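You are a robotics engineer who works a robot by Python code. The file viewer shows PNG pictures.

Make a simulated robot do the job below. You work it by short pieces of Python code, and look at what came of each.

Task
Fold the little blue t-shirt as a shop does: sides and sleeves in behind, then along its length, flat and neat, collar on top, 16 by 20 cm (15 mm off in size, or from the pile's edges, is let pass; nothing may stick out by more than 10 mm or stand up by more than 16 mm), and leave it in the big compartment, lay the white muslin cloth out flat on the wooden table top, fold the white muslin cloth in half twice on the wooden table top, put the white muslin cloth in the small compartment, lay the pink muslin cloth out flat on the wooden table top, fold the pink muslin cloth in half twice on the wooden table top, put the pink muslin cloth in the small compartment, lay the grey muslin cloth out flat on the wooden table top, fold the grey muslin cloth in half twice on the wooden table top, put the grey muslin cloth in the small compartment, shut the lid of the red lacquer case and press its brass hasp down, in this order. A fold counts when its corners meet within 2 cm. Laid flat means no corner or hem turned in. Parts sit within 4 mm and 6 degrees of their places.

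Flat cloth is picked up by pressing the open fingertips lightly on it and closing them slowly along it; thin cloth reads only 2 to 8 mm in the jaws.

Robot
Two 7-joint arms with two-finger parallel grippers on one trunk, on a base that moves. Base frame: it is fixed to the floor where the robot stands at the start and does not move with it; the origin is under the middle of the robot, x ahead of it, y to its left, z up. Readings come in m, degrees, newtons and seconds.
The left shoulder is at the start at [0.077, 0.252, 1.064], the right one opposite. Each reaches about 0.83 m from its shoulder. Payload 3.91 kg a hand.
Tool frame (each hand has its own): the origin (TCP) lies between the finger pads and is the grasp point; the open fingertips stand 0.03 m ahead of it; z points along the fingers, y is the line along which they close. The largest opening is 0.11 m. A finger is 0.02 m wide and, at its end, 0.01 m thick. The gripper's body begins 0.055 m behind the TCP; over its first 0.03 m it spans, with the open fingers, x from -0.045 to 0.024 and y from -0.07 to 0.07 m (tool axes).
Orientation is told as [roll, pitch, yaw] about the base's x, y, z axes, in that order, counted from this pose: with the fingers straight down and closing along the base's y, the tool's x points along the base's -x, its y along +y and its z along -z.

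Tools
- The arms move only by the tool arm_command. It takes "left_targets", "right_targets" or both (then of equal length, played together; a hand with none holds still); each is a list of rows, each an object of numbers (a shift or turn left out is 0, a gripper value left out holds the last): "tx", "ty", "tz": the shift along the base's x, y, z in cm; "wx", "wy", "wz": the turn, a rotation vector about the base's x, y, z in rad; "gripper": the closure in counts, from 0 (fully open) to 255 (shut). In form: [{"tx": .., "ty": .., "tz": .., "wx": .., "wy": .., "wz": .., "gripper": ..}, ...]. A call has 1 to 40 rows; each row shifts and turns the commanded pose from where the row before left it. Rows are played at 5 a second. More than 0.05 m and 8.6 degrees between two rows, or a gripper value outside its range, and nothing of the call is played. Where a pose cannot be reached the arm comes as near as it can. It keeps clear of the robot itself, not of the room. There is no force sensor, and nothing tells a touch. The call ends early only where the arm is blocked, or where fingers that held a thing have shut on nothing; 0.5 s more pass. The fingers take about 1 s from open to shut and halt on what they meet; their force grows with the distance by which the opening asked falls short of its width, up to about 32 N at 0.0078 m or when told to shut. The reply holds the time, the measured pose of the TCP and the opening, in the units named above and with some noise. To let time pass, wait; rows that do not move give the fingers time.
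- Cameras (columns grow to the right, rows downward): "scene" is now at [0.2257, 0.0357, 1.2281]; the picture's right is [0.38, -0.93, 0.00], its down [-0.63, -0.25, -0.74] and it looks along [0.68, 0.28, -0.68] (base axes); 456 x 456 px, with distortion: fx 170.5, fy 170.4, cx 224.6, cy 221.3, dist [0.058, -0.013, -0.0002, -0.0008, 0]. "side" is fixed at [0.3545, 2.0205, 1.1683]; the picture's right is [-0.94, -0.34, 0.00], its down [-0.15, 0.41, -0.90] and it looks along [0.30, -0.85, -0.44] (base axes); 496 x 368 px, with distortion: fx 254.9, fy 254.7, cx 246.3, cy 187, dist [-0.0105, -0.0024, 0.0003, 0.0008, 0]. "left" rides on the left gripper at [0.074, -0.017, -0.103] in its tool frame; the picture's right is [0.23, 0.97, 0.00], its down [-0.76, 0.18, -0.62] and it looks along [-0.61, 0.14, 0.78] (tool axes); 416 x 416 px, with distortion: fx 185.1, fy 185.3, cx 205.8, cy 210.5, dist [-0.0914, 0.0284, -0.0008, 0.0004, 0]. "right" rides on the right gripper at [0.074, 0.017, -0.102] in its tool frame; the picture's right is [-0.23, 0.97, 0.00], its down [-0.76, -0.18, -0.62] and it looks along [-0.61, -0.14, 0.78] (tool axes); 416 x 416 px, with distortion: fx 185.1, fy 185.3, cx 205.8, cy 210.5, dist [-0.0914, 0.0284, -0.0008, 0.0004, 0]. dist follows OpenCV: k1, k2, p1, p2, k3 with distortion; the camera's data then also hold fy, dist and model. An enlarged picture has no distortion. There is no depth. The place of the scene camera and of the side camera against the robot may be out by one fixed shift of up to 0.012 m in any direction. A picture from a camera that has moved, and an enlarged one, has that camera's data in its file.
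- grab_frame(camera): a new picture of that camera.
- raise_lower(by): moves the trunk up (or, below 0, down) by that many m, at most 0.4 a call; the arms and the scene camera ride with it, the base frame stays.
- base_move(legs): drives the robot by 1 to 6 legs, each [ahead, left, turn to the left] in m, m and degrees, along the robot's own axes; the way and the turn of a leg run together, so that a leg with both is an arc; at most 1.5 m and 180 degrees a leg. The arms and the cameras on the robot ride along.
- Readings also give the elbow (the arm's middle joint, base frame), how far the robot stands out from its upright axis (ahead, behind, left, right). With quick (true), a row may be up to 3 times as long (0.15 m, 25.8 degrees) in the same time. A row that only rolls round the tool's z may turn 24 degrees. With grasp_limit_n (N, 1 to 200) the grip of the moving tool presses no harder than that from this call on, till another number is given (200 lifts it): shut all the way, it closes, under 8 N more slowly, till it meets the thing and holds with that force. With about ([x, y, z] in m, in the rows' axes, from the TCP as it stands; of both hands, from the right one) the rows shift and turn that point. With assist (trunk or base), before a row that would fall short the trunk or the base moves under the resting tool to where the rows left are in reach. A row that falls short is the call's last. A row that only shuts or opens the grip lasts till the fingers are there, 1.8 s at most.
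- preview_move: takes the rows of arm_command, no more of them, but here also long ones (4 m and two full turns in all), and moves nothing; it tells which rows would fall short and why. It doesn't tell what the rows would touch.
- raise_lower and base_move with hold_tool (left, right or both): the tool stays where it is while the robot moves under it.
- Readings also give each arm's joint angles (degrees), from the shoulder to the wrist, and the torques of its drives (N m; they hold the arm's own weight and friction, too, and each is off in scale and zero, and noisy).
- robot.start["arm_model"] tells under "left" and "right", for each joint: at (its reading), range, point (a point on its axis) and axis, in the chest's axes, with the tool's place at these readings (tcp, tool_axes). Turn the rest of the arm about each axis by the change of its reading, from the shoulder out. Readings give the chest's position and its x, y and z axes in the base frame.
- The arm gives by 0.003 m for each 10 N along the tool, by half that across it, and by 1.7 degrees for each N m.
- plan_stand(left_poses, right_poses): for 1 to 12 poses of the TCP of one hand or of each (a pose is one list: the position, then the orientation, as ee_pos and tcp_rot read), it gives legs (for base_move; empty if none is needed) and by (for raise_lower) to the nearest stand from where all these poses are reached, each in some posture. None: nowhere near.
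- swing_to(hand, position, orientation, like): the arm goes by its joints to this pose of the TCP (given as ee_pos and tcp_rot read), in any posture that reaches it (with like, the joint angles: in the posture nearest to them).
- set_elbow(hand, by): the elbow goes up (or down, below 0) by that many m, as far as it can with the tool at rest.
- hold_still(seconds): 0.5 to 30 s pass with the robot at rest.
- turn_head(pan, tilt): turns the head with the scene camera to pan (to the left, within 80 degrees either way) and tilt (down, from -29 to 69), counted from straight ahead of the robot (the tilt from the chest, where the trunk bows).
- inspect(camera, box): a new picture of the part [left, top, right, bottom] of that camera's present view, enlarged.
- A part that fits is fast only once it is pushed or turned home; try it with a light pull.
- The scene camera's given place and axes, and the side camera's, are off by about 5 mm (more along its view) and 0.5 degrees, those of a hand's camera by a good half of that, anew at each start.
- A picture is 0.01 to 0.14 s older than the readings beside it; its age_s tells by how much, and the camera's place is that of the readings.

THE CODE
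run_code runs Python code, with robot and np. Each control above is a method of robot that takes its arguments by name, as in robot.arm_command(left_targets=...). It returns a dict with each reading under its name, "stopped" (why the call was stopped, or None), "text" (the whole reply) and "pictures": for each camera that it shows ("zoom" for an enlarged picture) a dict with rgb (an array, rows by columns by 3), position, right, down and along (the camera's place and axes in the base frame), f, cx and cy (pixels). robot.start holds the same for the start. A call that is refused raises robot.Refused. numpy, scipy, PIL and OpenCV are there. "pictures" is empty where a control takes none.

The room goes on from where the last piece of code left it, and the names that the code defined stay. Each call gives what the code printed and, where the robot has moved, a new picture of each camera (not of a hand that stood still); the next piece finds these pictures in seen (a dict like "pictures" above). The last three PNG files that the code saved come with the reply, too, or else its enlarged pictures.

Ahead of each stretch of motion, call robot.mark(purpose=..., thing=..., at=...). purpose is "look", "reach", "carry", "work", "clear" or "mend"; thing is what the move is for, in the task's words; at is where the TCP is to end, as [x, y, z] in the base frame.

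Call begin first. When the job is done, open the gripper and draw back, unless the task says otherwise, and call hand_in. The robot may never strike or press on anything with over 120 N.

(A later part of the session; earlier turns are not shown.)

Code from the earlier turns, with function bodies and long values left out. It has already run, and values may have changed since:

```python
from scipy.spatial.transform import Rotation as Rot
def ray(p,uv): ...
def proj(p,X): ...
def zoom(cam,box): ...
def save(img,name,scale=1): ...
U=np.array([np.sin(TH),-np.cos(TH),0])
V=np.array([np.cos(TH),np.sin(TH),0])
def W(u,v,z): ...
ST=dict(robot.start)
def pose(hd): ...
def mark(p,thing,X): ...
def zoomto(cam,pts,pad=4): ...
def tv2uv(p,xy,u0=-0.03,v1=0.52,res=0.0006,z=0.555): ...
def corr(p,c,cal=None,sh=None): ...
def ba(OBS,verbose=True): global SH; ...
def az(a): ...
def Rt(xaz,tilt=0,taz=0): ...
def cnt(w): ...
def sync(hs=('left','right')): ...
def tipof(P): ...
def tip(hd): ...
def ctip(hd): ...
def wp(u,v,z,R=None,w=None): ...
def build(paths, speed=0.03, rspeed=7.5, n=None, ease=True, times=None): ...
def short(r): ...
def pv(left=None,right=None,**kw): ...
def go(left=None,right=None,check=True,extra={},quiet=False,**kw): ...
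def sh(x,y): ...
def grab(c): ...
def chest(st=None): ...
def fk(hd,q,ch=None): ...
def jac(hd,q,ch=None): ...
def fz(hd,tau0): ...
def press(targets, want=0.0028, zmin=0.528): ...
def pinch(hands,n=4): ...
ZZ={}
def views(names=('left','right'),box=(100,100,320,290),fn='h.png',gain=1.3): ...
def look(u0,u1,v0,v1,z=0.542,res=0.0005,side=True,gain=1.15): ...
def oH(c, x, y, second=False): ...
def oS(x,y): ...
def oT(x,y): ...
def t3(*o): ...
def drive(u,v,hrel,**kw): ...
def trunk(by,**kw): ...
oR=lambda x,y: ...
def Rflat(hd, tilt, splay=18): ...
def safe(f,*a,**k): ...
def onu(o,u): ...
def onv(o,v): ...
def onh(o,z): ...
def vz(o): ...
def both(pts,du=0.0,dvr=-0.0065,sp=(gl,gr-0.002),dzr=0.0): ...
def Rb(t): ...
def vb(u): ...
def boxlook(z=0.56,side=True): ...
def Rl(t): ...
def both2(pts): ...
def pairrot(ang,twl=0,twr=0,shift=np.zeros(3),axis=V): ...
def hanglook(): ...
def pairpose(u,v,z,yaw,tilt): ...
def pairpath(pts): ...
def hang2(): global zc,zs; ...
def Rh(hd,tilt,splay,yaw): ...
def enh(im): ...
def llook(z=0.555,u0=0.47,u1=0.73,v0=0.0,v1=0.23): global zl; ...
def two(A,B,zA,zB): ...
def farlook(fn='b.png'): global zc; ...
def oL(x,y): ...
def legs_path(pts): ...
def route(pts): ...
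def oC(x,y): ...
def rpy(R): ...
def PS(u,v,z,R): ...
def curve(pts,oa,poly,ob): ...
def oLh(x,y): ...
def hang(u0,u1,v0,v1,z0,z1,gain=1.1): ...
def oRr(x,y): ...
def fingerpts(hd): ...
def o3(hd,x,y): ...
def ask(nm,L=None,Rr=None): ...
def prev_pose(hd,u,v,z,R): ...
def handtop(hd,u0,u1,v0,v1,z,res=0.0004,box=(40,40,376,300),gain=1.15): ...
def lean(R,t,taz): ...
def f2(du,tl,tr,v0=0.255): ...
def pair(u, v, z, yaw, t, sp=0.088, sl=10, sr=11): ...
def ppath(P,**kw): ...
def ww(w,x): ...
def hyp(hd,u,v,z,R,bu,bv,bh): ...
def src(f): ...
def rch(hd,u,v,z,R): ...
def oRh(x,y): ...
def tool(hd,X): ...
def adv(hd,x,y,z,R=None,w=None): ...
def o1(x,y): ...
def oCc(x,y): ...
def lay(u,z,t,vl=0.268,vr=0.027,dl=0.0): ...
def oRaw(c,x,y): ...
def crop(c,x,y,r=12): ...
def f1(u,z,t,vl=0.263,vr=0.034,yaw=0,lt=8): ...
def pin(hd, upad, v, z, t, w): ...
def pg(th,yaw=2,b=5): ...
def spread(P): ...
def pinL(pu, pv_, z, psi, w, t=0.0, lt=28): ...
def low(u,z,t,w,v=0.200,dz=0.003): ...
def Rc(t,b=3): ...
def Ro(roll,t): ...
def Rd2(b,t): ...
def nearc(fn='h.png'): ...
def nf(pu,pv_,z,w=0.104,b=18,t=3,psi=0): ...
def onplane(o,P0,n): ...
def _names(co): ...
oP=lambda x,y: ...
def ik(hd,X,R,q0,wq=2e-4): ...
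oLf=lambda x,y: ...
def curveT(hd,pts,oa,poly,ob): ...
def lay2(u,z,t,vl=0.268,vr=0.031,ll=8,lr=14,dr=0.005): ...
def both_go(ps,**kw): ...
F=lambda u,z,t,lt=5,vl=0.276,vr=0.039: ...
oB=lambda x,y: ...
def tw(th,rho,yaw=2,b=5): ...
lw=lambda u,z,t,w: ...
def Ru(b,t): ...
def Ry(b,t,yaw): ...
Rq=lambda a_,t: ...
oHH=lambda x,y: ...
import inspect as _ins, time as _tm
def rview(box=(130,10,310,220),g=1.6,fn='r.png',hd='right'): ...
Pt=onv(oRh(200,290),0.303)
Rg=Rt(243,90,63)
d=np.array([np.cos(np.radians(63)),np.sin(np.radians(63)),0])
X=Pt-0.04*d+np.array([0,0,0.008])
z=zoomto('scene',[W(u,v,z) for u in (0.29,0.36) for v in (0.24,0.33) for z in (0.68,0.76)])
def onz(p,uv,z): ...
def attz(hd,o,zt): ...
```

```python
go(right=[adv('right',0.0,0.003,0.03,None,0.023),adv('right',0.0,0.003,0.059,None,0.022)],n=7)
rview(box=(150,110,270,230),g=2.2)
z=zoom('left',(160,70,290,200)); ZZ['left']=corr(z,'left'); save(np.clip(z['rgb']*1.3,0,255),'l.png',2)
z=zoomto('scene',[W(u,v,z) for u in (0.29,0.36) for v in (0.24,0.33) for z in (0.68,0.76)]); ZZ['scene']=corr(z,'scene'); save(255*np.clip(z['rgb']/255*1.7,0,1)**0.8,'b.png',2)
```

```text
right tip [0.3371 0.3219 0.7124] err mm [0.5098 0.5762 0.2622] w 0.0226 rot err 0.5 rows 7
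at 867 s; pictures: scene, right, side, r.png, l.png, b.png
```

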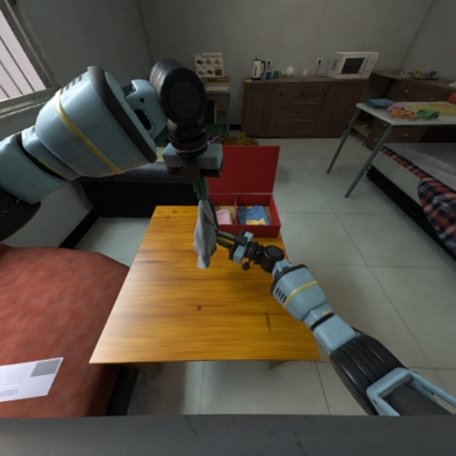

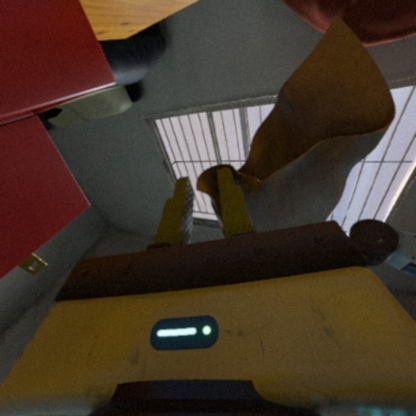

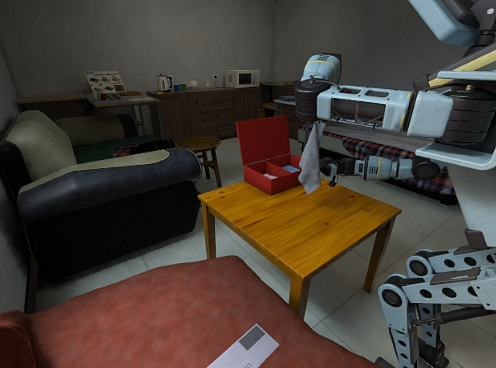

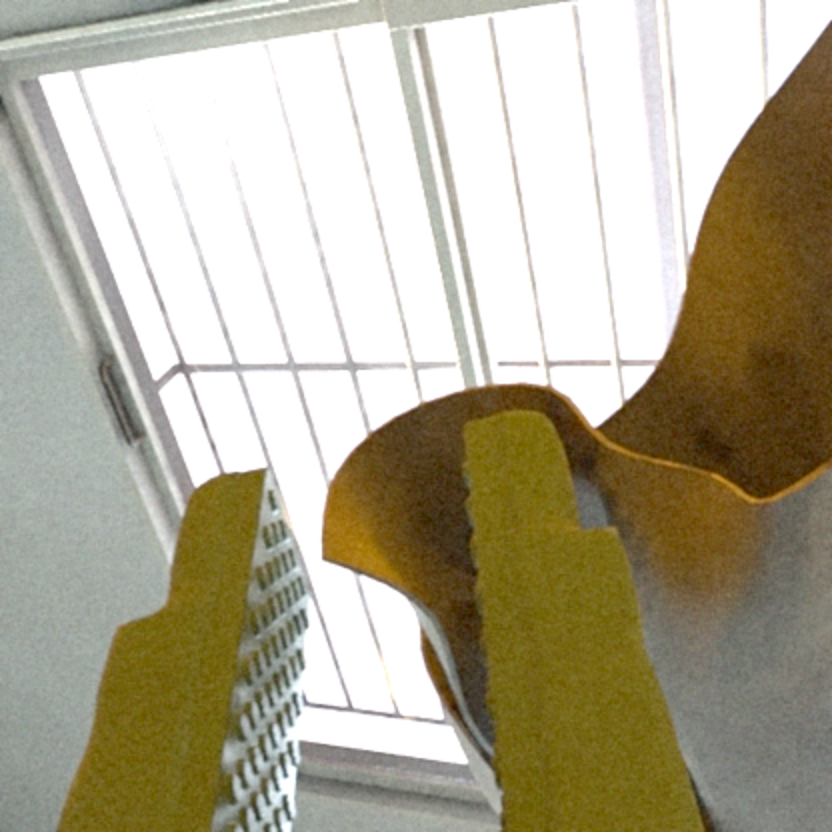

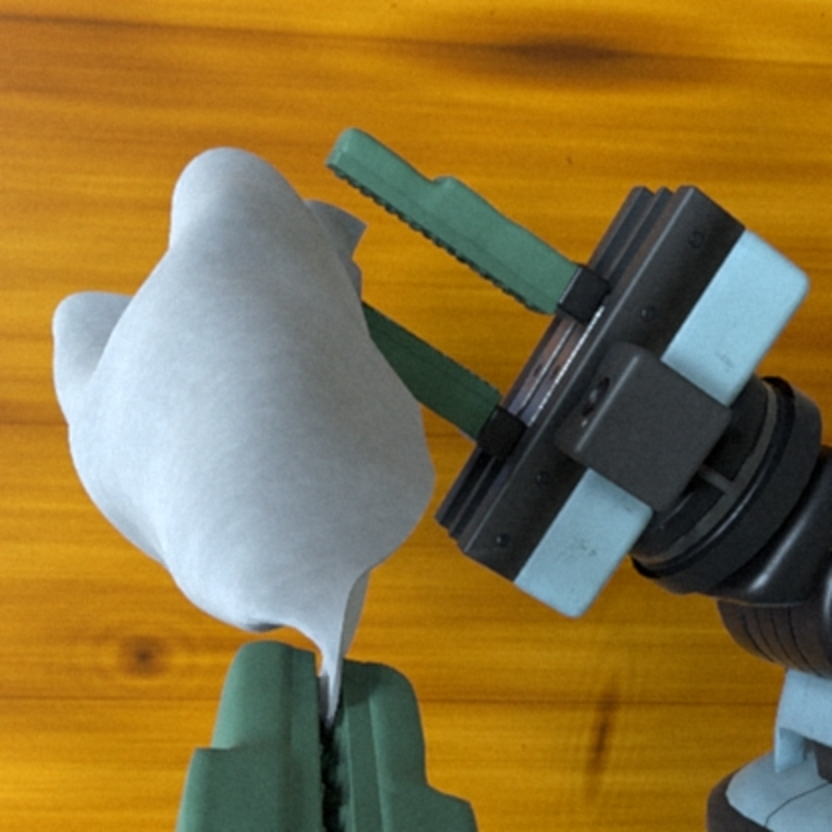

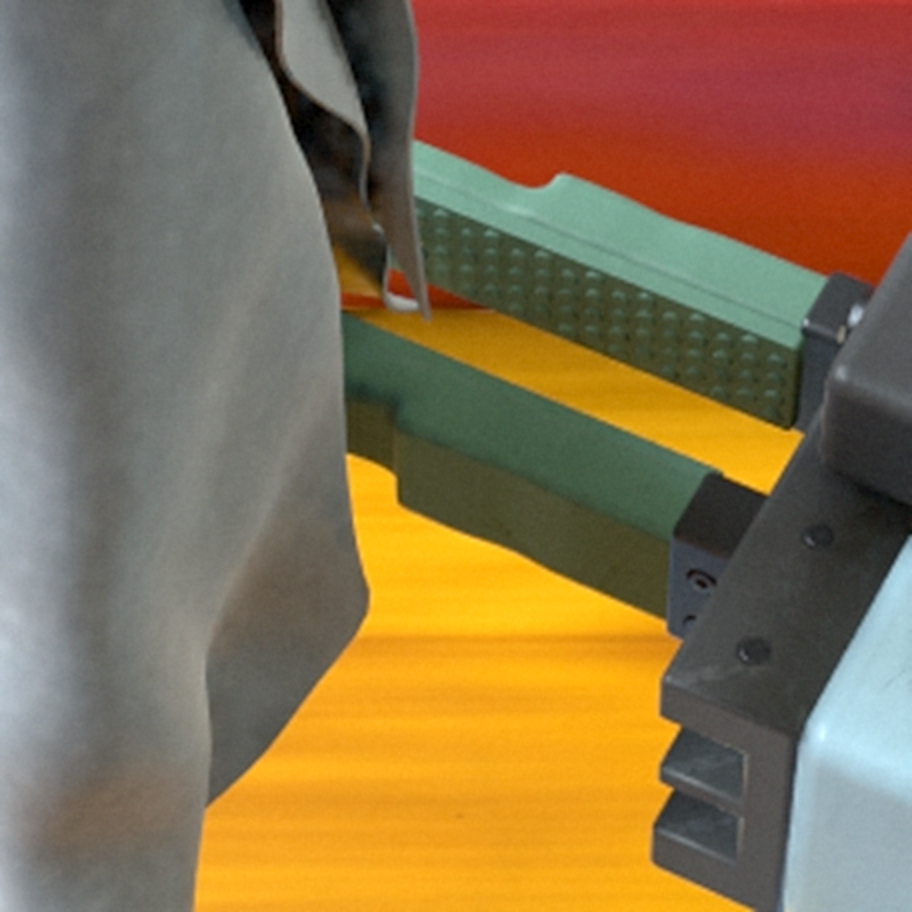

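```python
print([attz('right',oRh(324,558),z) for z in (-0.012,-0.016,-0.02,-0.024)])
go(right=[adv('right',0.0,-0.001,0.004,None,0.014)],n=2)
pinch(['right'],4)
print(ST['right_width'])
rview(box=(150,110,270,230),g=2.2)
hang(0.20,0.40,0.20,0.42,0.58,0.95,gain=1.4)
```

```text
[array([ 0.0003, -0.0054, -0.012 ]), array([ 0.0027, -0.0046, -0.016 ]), array([ 0.0051, -0.0038, -0.02  ]), array([ 0.0074, -0.003 , -0.024 ])]
right tip [0.3395 0.324  0.7123] err mm [ 0.1364 -0.4185  0.1908] w 0.0135 rot err 0.1 rows 2
right tip [0.3394 0.3244 0.7123] err mm [0.0886 0.0261 0.1902] w 0.0018 rot err 0.1 rows 4
0.0018
at 879 s; pictures: scene, right, side, r.png, b.png, a.png
```

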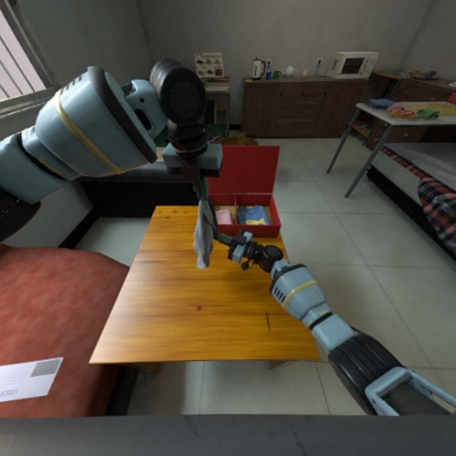

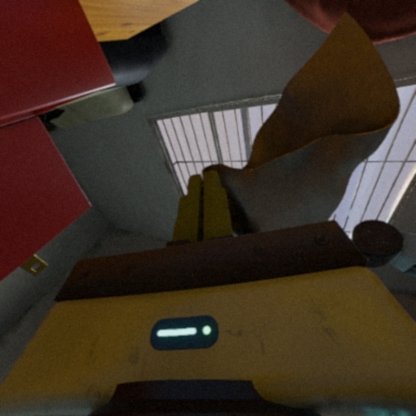

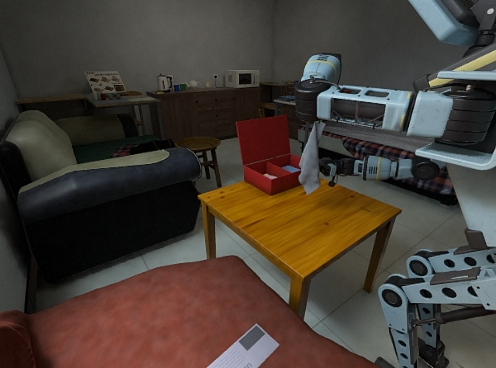

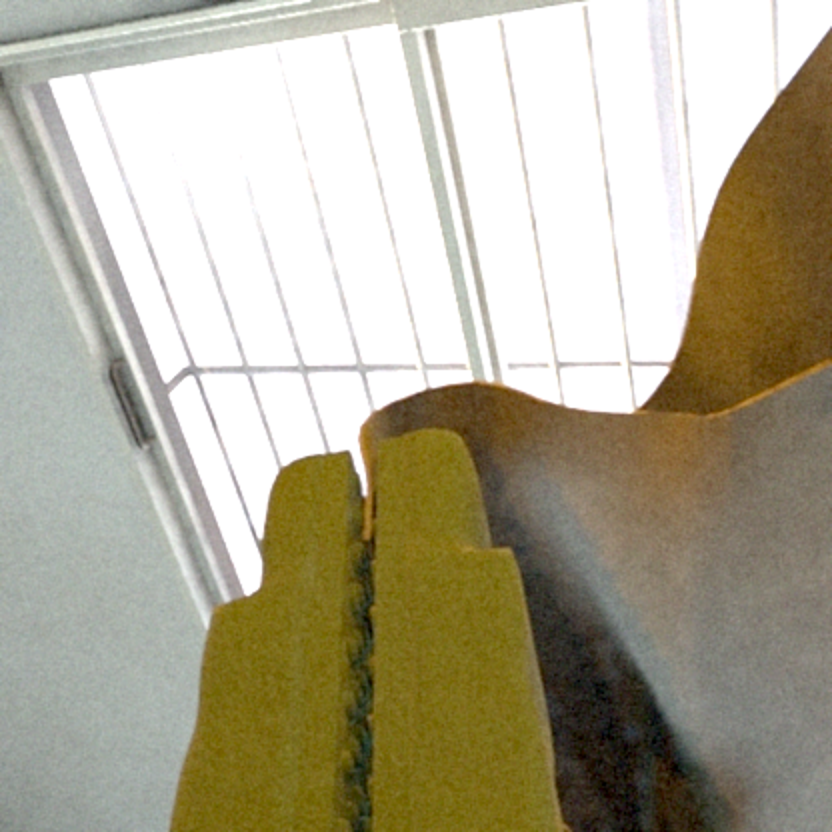

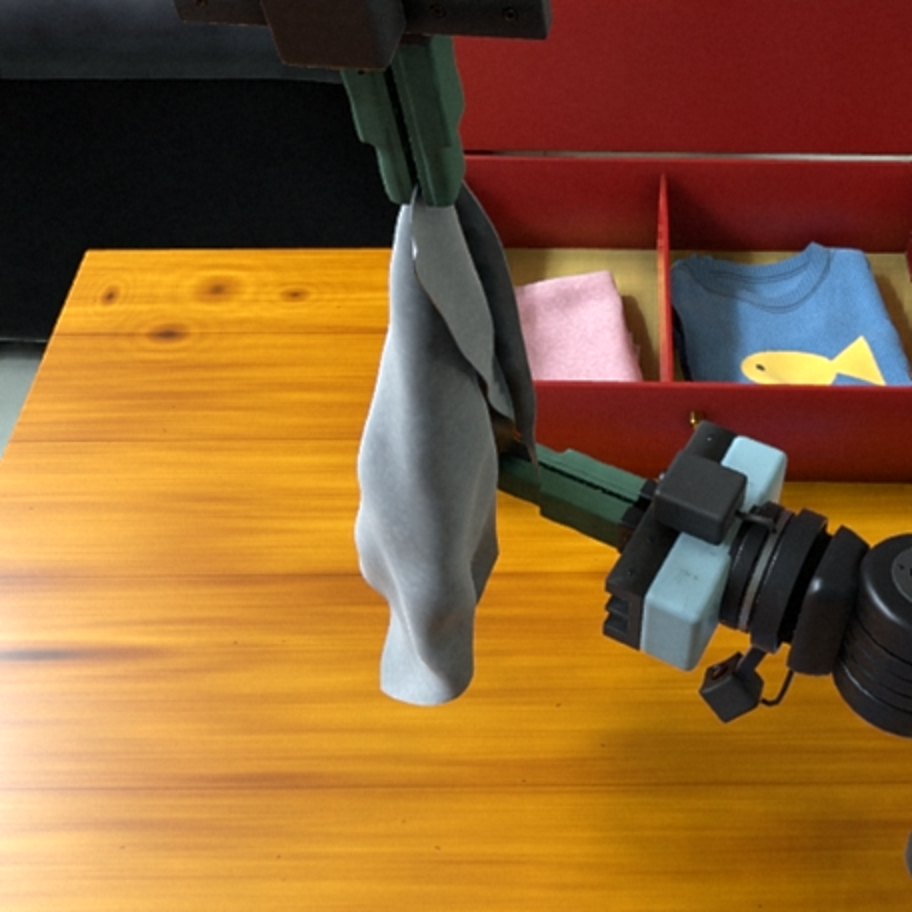

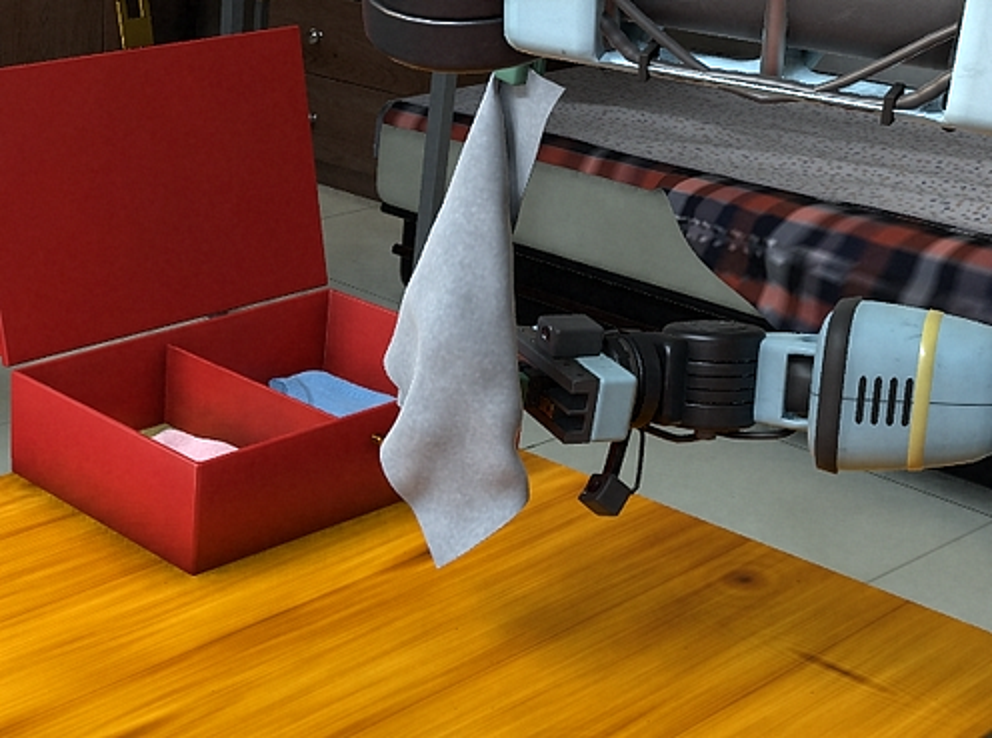

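```python
mark('carry','grey muslin cloth',W(0.315,0.14,0.935))
ps=[(wp(0.287,0.335,0.94,Rt(15,9,320)),wp(0.335,0.25,0.738,Rt(248,75,66))),
    (wp(0.29,0.335,0.91,Rt(50,12,300)),wp(0.325,0.18,0.80,Rt(256,50,68))),
    (wp(0.295,0.325,0.86,Rt(80,18,290)),wp(0.32,0.14,0.88,Rt(265,25,66))),
    (wp(0.30,0.29,0.80,Rt(100,30,290)),wp(0.315,0.14,0.935,Rt(270,10,60)))]
for a,b in ps: print(np.linalg.norm(a[0]-b[0]).round(3))
both_go(ps,n=26)
hang(0.20,0.40,0.08,0.36,0.58,0.95,gain=1.4)
```

```text
0.224
0.193
0.188
0.202
left tip [0.2996 0.2899 0.8003] err mm [-0.3708 -0.1274  0.2628] w 0.0018 rot err 0.35 rows 26
right tip [0.3147 0.1399 0.9351] err mm [-0.2944 -0.0747  0.058 ] w 0.0018 rot err 0.14 rows 26
at 886 s; pictures: scene, right, left, side, b.png, a.png
```

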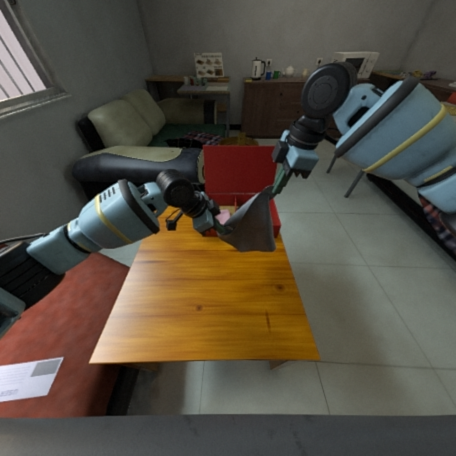

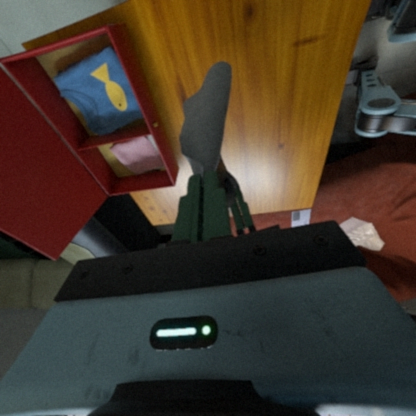

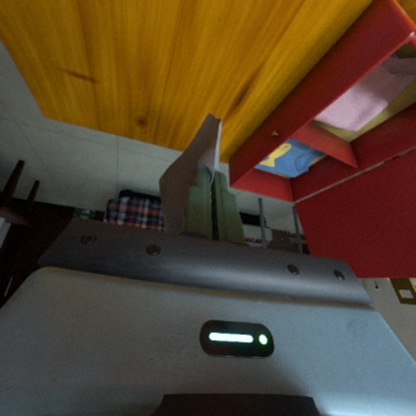

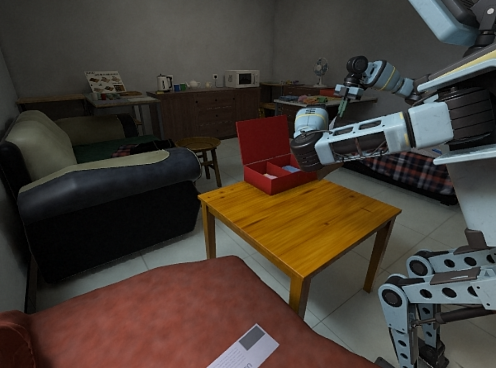

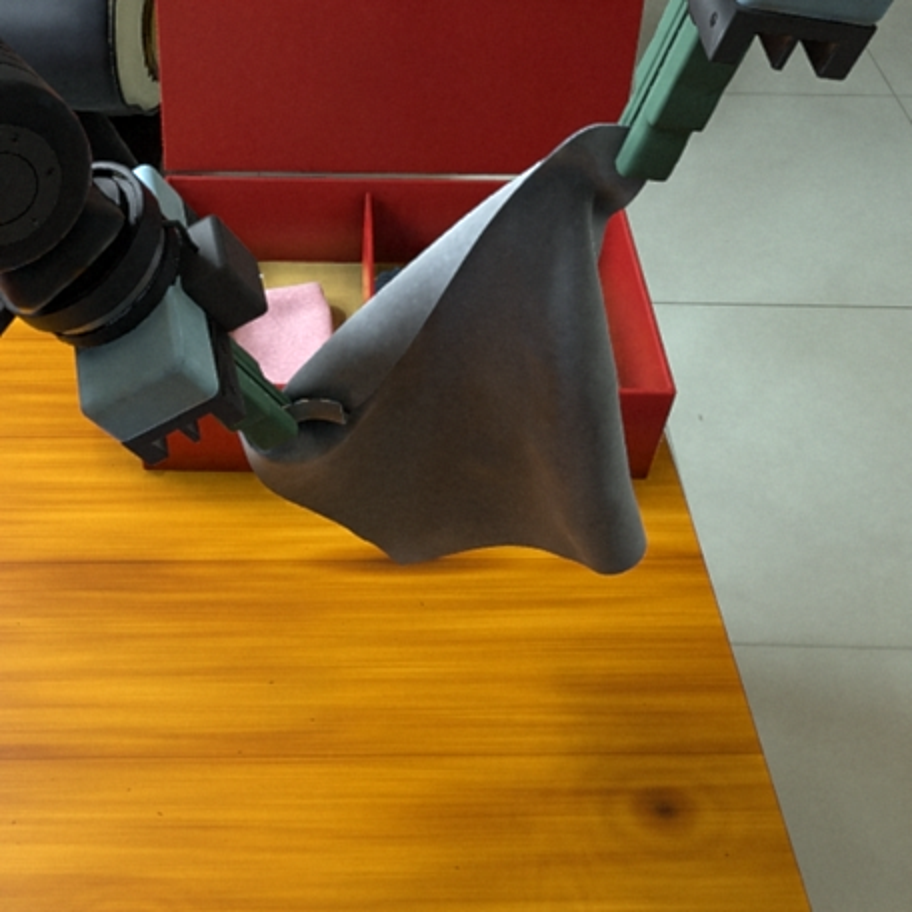

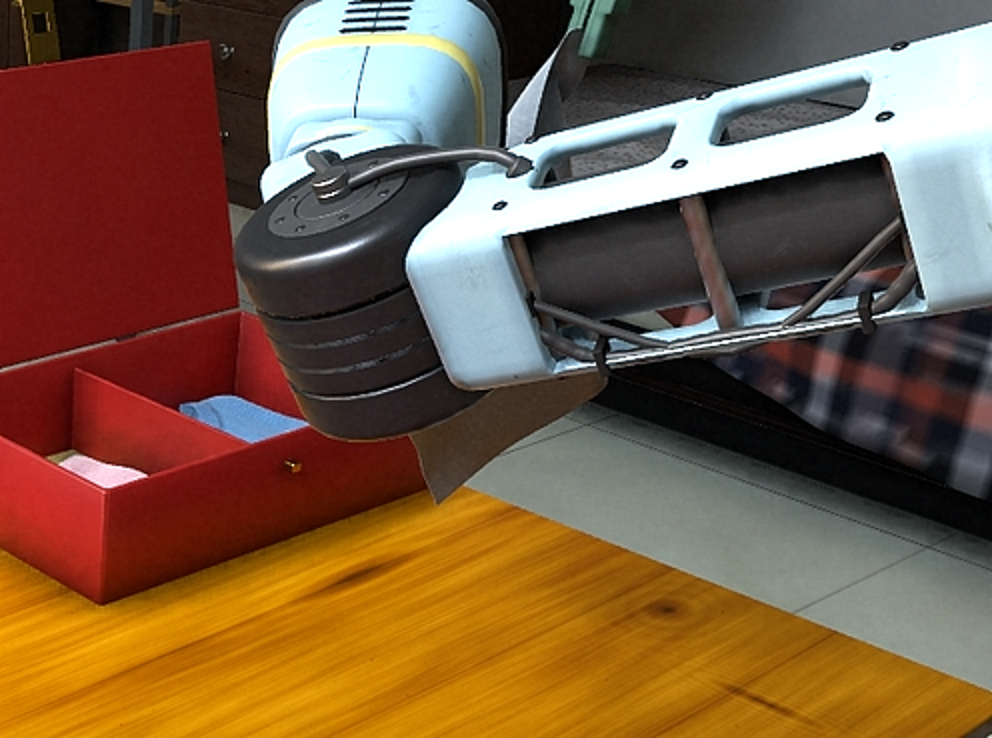

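```python
mark('clear','grey muslin cloth',W(0.245,0.29,0.72))
go(left=[wp(0.30,0.245,0.77,Rt(105,42,292),0.0),wp(0.30,0.215,0.752,Rt(110,52,295),0.0)],n=7)
go(left=[wp(0.30,0.215,0.752,None,0.03)],n=3,ease=False)
go(left=[wp(0.28,0.25,0.75,Rt(116,64,299),0.036),wp(0.245,0.29,0.72,Rt(122,78,302),0.036)],n=9)
robot.hold_still(seconds=3)
rview(box=(130,20,310,220),g=1.8,hd='left',fn='l.png')
hang(0.20,0.40,0.05,0.30,0.58,0.95,gain=1.4)
```

```text
left tip [0.3    0.2151 0.7534] err mm [0.0283 0.0873 1.3746] w 0.0018 rot err 0.22 rows 7
left tip [0.3    0.2153 0.7527] err mm [0.0455 0.2522 0.6634] w 0.0304 rot err 0.14 rows 3
left tip [0.2448 0.2909 0.7207] err mm [-0.1826  0.938   0.7115] w 0.0364 rot err 0.32 rows 9
at 896 s; pictures: scene, left, side, l.png, b.png, a.png
```

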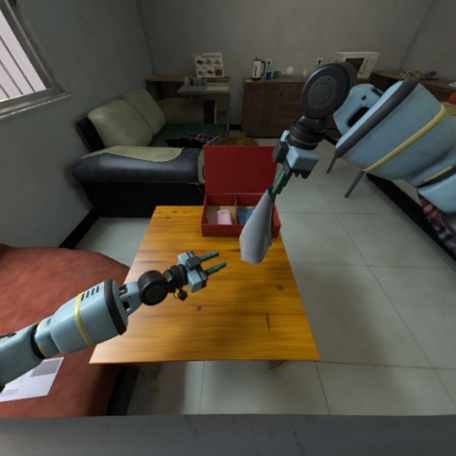

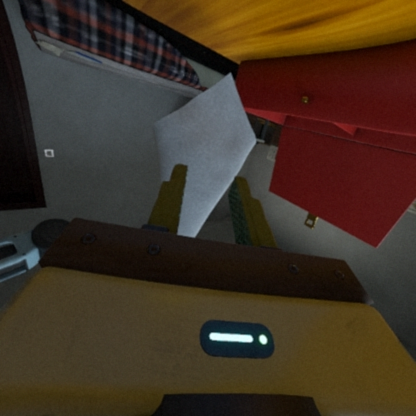

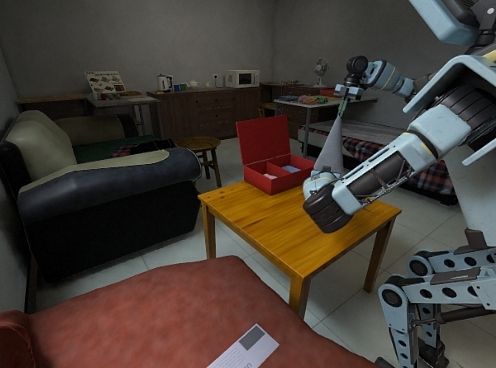

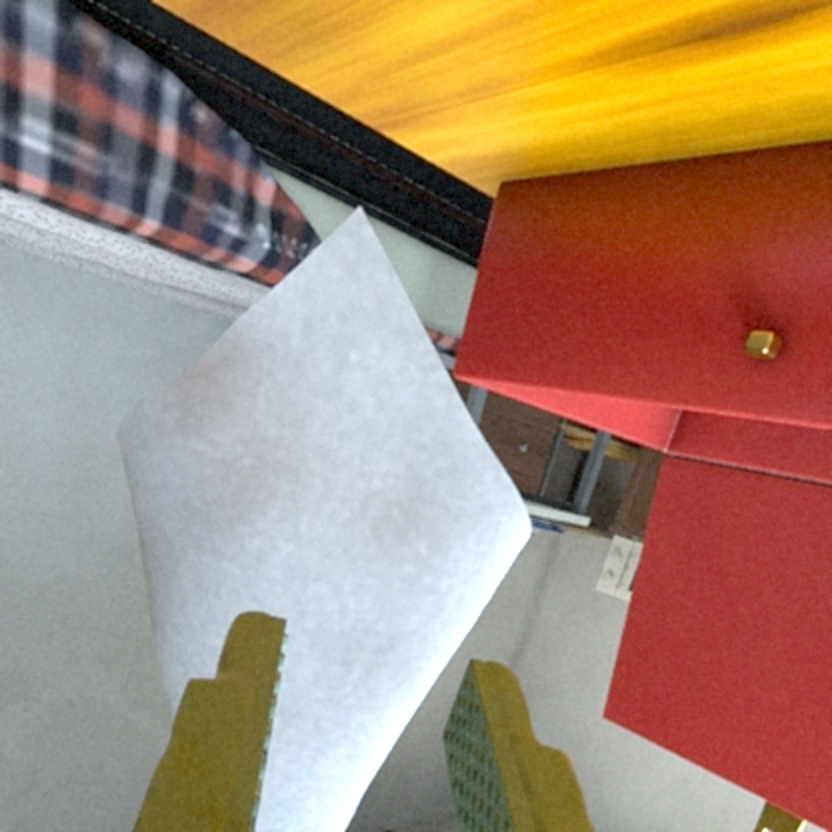

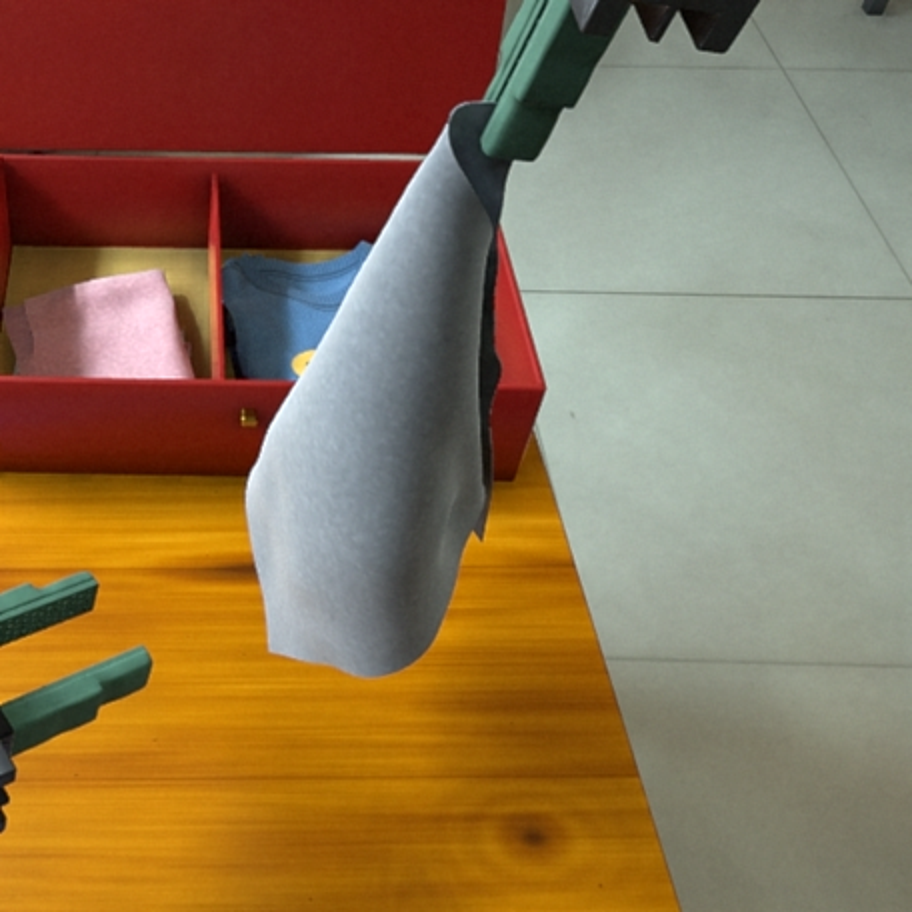

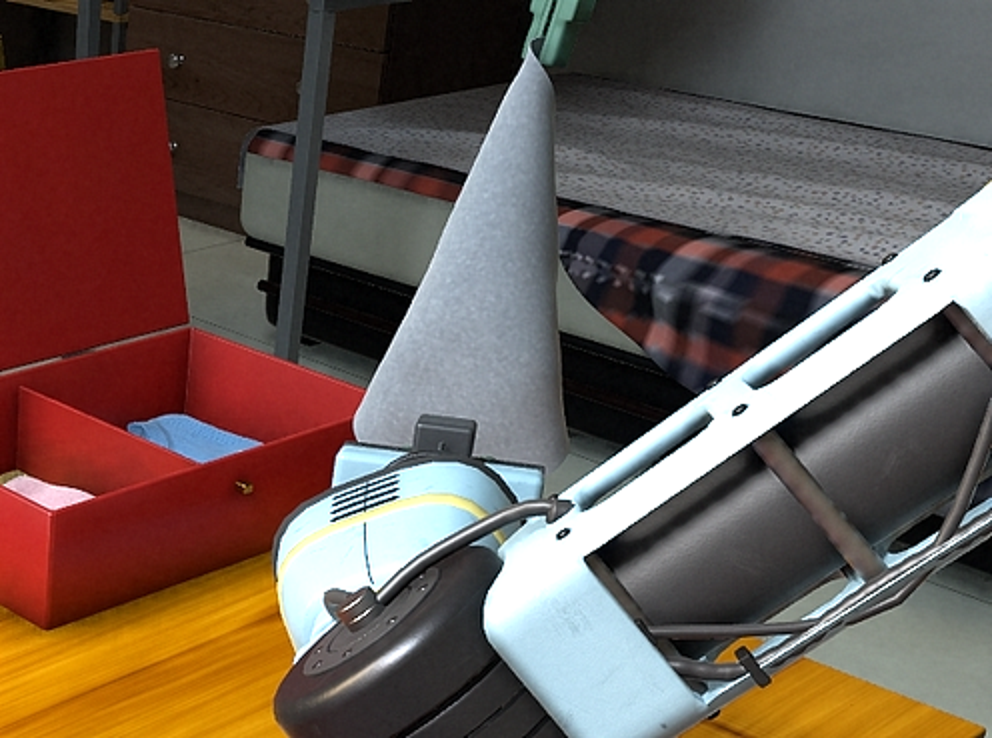

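```python
rview(box=(150,50,290,200),g=1.5)
q0=np.array(ST['right_joint angles']); print(q0, ST["right joints allow a turn about the tool's z of"])
for R,nm in [(Rt(200,15,90),'200'),(Rt(160,20,100),'160'),(Rt(140,25,110),'140'),(Rt(120,30,110),'120')]:
    r=ik('right',W(0.33,0.14,0.935),R,q0); print(nm,r); q0=r[0]
print('bottom',t3(oC(270,652),oLh(361,208)))
```

```text
[ 115.8   26.1  -63.9   81.2   81.7 -102.   -37.7] [210.0, -130.0]
200 (array([ 114.,   24.,  -60.,   71.,   85., -102.,   26.]), np.float64(0.0), array([ 0.1 , -0.09,  1.04]))
160 (array([ 113.,   23.,  -58.,   68.,   88., -103.,   64.]), np.float64(0.0), array([ 0.1 , -0.09,  1.03]))
140 (array([ 113.,   22.,  -56.,   61.,   92., -105.,   80.]), np.float64(0.0), array([ 0.1 , -0.08,  1.03]))
120 (array([ 112.,   22.,  -54.,   59.,   95., -104.,   99.]), np.float64(0.0), array([ 0.1 , -0.08,  1.03]))
bottom (array([0.2791, 0.2065, 0.6267]), array([5.6, 5.6]))
at 896 s; pictures: r.png
```

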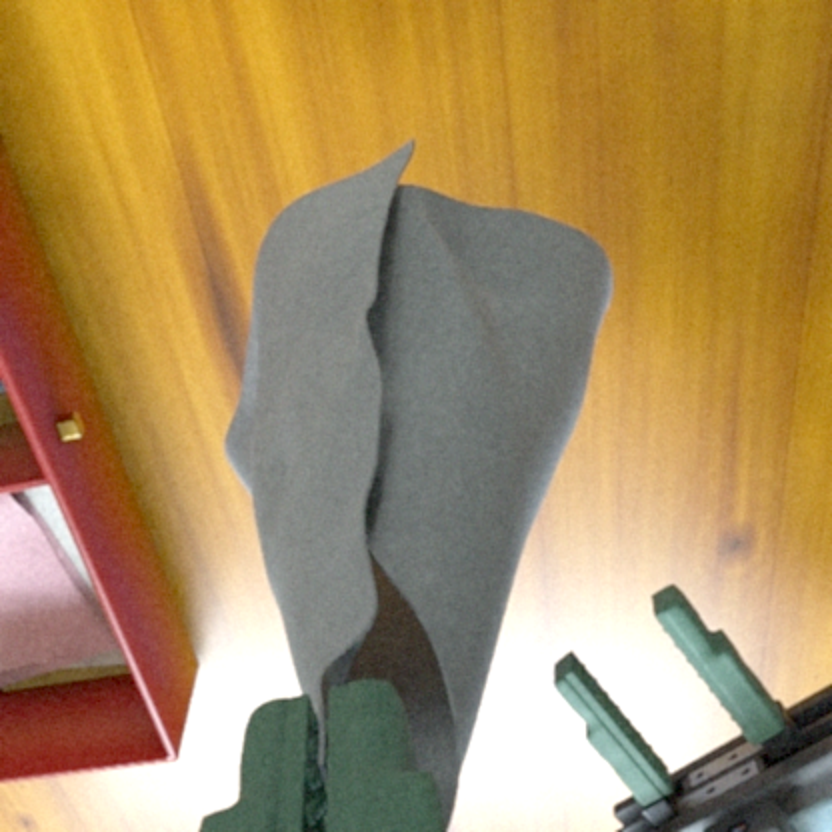

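```python
print('D',t3(oC(482,540),oRh(413,142)))
def Rr(tl,t):   # right hand pointing along +v, tilted tl from vertical; -x points t from straight down toward +u
    return Rot.from_rotvec(-V*np.radians(t-90)).as_matrix()@Rt(180,tl,90)
for t in (20,45,70,90):
    R=Rr(75,t); print(t,'z',np.round([R[:,2]@U,R[:,2]@V,R[2,2]],2),'-x',np.round([-R[:,0]@U,-R[:,0]@V,-R[2,0]],2))
q0=np.array(ST['right_joint angles'])
for X,R in [((0.315,0.14,0.935),Rt(208,10,10)),((0.33,0.07,0.87),Rr(45,70)),((0.33,0.05,0.83),Rr(75,45)),((0.29,0.045,0.738),Rr(75,50)),((0.2,0.045,0.655),Rr(72,60)),((0.135,0.045,0.596),Rr(70,70)),((0.09,0.045,0.555),Rr(68,80))]:
    r=ik('right',W(*X),R,q0); print(X,r); q0=r[0]
```

```text
D (array([0.2946, 0.1093, 0.7127]), array([0.9, 0.9]))
20 z [-0.24  0.97 -0.09] -x [ 0.34  0.   -0.94]
45 z [-0.18  0.97 -0.18] -x [ 0.71  0.   -0.71]
70 z [-0.09  0.97 -0.24] -x [ 0.94 -0.   -0.34]
90 z [-0.    0.97 -0.26] -x [ 1.  0. -0.]
(0.315, 0.14, 0.935) (array([ 114.,   24.,  -62.,   85.,   72., -107.,   27.]), np.float64(0.0), array([ 0.1 , -0.09,  1.03]))
(0.33, 0.07, 0.87) (array([ 100.,   26.,  -42.,   48.,   99., -106.,   30.]), np.float64(0.0), array([ 0.08, -0.11,  0.97]))
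(0.33, 0.05, 0.83) (array([  97.,   21.,  -31.,   15.,  112., -110.,   30.]), np.float64(0.2), array([ 0.08, -0.08,  0.95]))
(0.29, 0.045, 0.738) (array([  84.,   23.,  -30.,   24.,  112., -106.,   20.]), np.float64(0.0), array([ 0.05, -0.1 ,  0.89]))
(0.2, 0.045, 0.655) (array([ 60.,  32., -26.,  54., 112., -95.,  13.]), np.float64(0.0), array([-0.06, -0.14,  0.82]))
(0.135, 0.045, 0.596) (array([ 46.,  34., -23.,  63., 110., -87.,   0.]), np.float64(0.0), array([-0.12, -0.16,  0.8 ]))
(0.09, 0.045, 0.555) (array([ 37.,  35., -21.,  69., 108., -81., -12.]), np.float64(0.0), array([-0.17, -0.16,  0.79]))
at 896 s; pictures: none, as the robot has not moved
```

```python
mark('reach','grey muslin cloth',W(0.225,0.225,0.735))
go(left=[wp(0.235,0.26,0.728,Rt(124,79,304),0.032),wp(0.225,0.225,0.735,Rt(125,80,305),0.03)],
   right=[wp(0.32,0.135,0.935,Rt(239,10,30)),wp(0.325,0.13,0.935,Rt(208,10,0))],n=16)
robot.hold_still(seconds=3)
rview(box=(140,70,290,220),g=1.8,hd='left',fn='l.png')
rview(box=(130,40,290,200),g=1.5)
z=zoomto('scene',[W(u,v,z) for u in (0.24,0.33) for v in (0.09,0.24) for z in (0.67,0.78)]); ZZ['scene']=corr(z,'scene'); save(255*np.clip(z['rgb']/255*1.5,0,1)**0.8,'b.png',2)
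```

```text
left tip [0.2247 0.2251 0.7353] err mm [-0.3434  0.1211  0.3467] w 0.0304 rot err 0.49 rows 16
right tip [0.3257 0.1303 0.9346] err mm [ 0.6505  0.2975 -0.3551] w 0.0018 rot err 0.19 rows 16
at 902 s; pictures: scene, right, left, side, l.png, r.png, b.png
```

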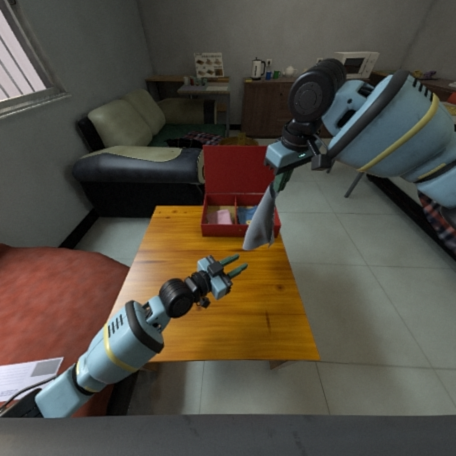

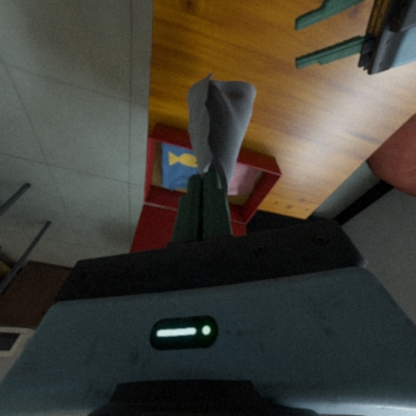

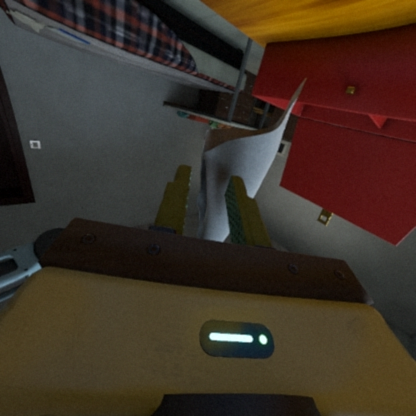

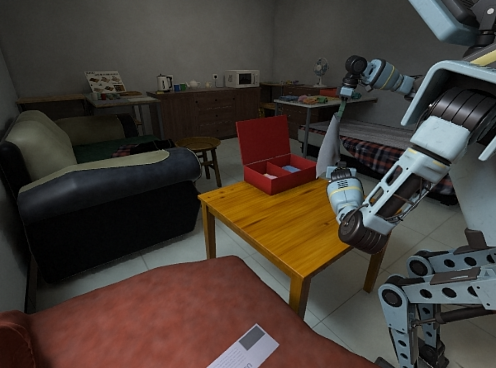

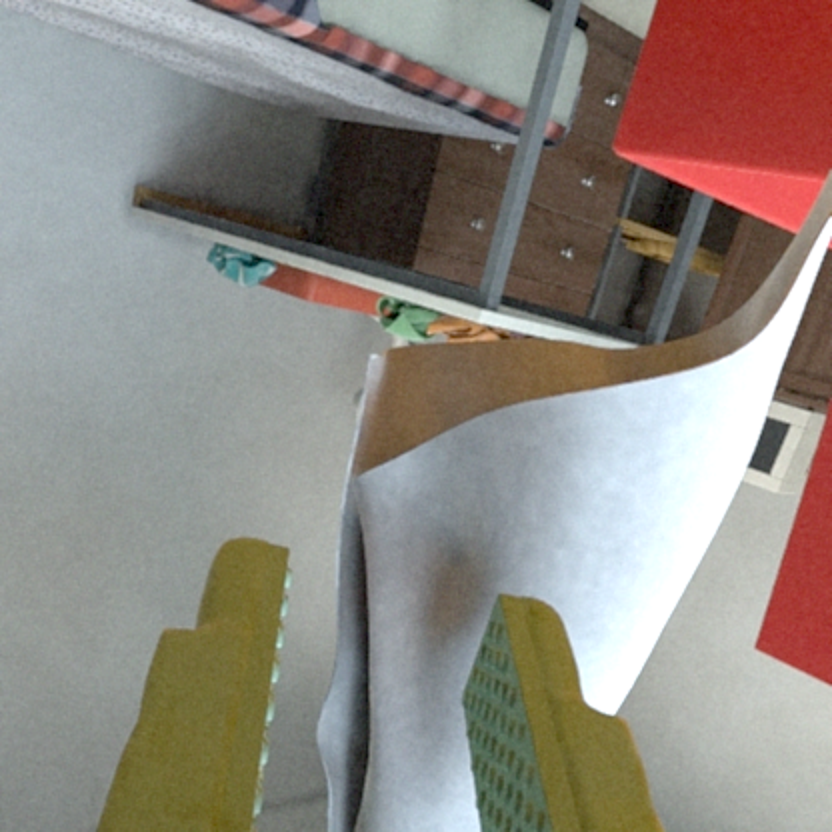

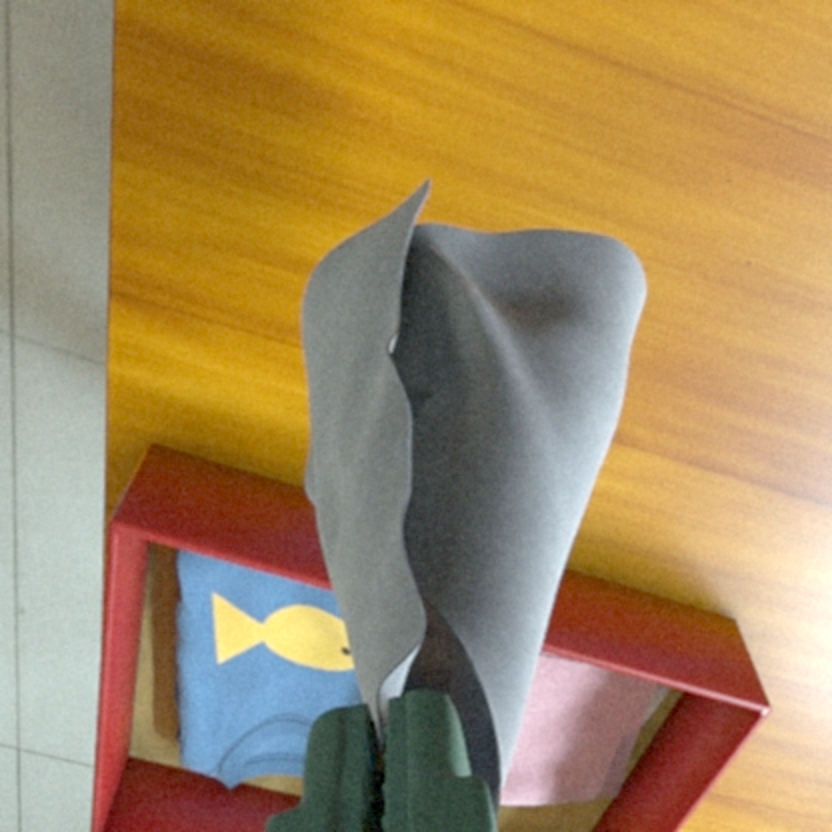

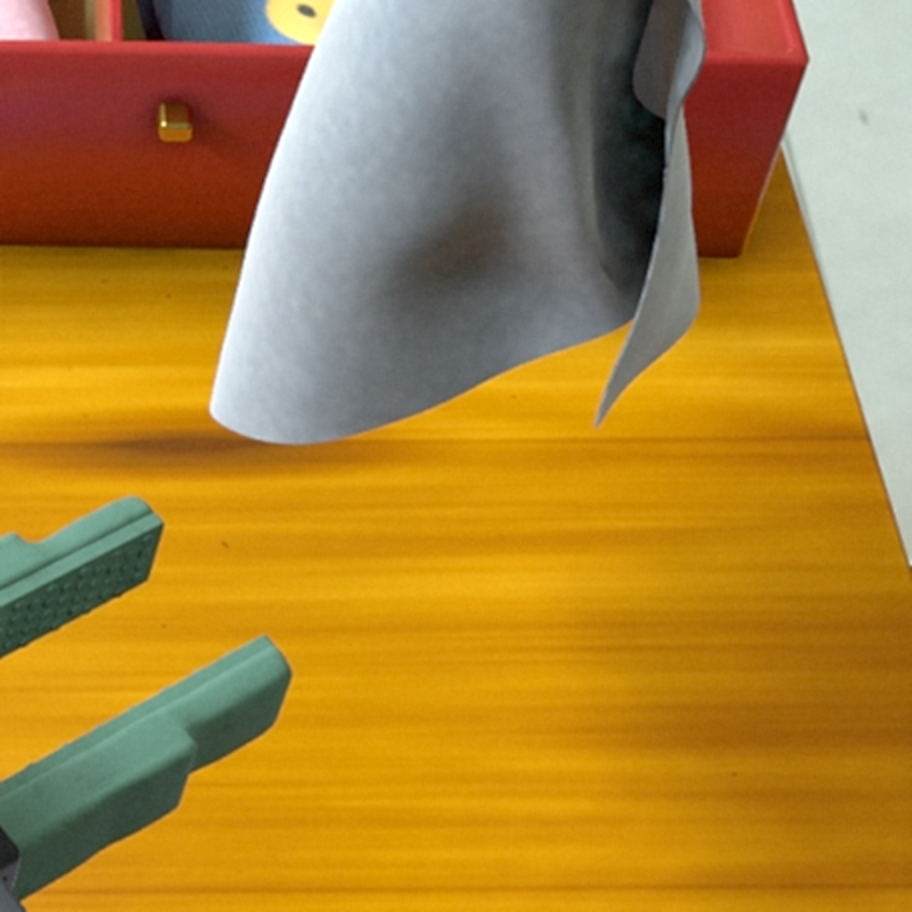

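```python
Dp,e=t3(oC(597,428),oRh(429,180)); print('D',Dp,e,'tool',tool('left',Dp))
print('proj in left',proj(ZZ['left'],W(*Dp)[None])*2)
curve([(429,180),(400,205),(365,230),(325,255),(305,290)],oRh,[(597,428),(620,395),(650,365),(685,335),(698,310),(697,260)],oC)
curve([(429,180),(415,220),(405,260),(398,330)],oRh,[(597,428),(612,375),(633,320),(655,245),(665,160),(668,110)],oC)
for zt in (0.09,0.10,0.11): print(zt,attz('left',oLh(372,355),zt),attz('left',oLh(360,420),zt),attz('left',oLh(348,480),zt),attz('left',oLh(338,600),zt))
print('fingertip corners',attz('left',oLh(288,548),0),attz('left',oLh(500,595),0))
```

```text
D [0.2917 0.1246 0.6994] [0.9 0.9] tool [ 0.0146 -0.003   0.1252]
proj in left [[381.6254 320.3786]]
(429, 180) [628. 387.] [0.2873 0.1231 0.722 ] [0. 0.]
(400, 205) [644. 371.] [0.2967 0.1165 0.7155] [0. 0.]
(365, 230) [671. 347.] [0.3068 0.1075 0.7112] [0. 0.]
(325, 255) [685. 334.] [0.3214 0.097  0.6957] [1.3 1.3]
(305, 290) [684. 336.] [0.3394 0.09   0.6725] [0.2 0.2]
(429, 180) [597. 428.] [0.2917 0.1246 0.6994] [0.9 0.9]
(415, 220) [613. 372.] [0.3002 0.1221 0.7103] [0. 0.]
(405, 260) [653. 253.] [0.3013 0.1207 0.7528] [0. 0.]
(398, 330) [667. 129.] [0.3095 0.1222 0.7845] [0. 0.]
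0.09 [ 0.0153 -0.0059  0.09  ] [ 0.0012 -0.0053  0.09  ] [-0.013  -0.0049  0.09  ] [-0.0443 -0.0006  0.09  ]
0.1 [ 0.0128 -0.0052  0.1   ] [-0.002  -0.0046  0.1   ] [-0.0169 -0.0042  0.1   ] [-0.0496  0.0003  0.1   ]
0.11 [ 0.0102 -0.0046  0.11  ] [-0.0052 -0.0039  0.11  ] [-0.0207 -0.0035  0.11  ] [-0.0548  0.0012  0.11  ]
fingertip corners [ 0.0096 -0.0176 -0.    ] [ 0.0093  0.015  -0.    ]
at 902 s; pictures: none, as the robot has not moved
```

```python
rview(box=(180,115,240,175),g=1.8,hd='left',fn='l.png')
z=zoomto('side',[W(u,v,z) for u in (0.24,0.36) for v in (0.09,0.2) for z in (0.64,0.80)]); ZZ['side']=corr(z,'side'); save(255*np.clip(z['rgb']/255*1.5,0,1)**0.8,'a.png',2)
```

```text
at 902 s; pictures: l.png, a.png
```

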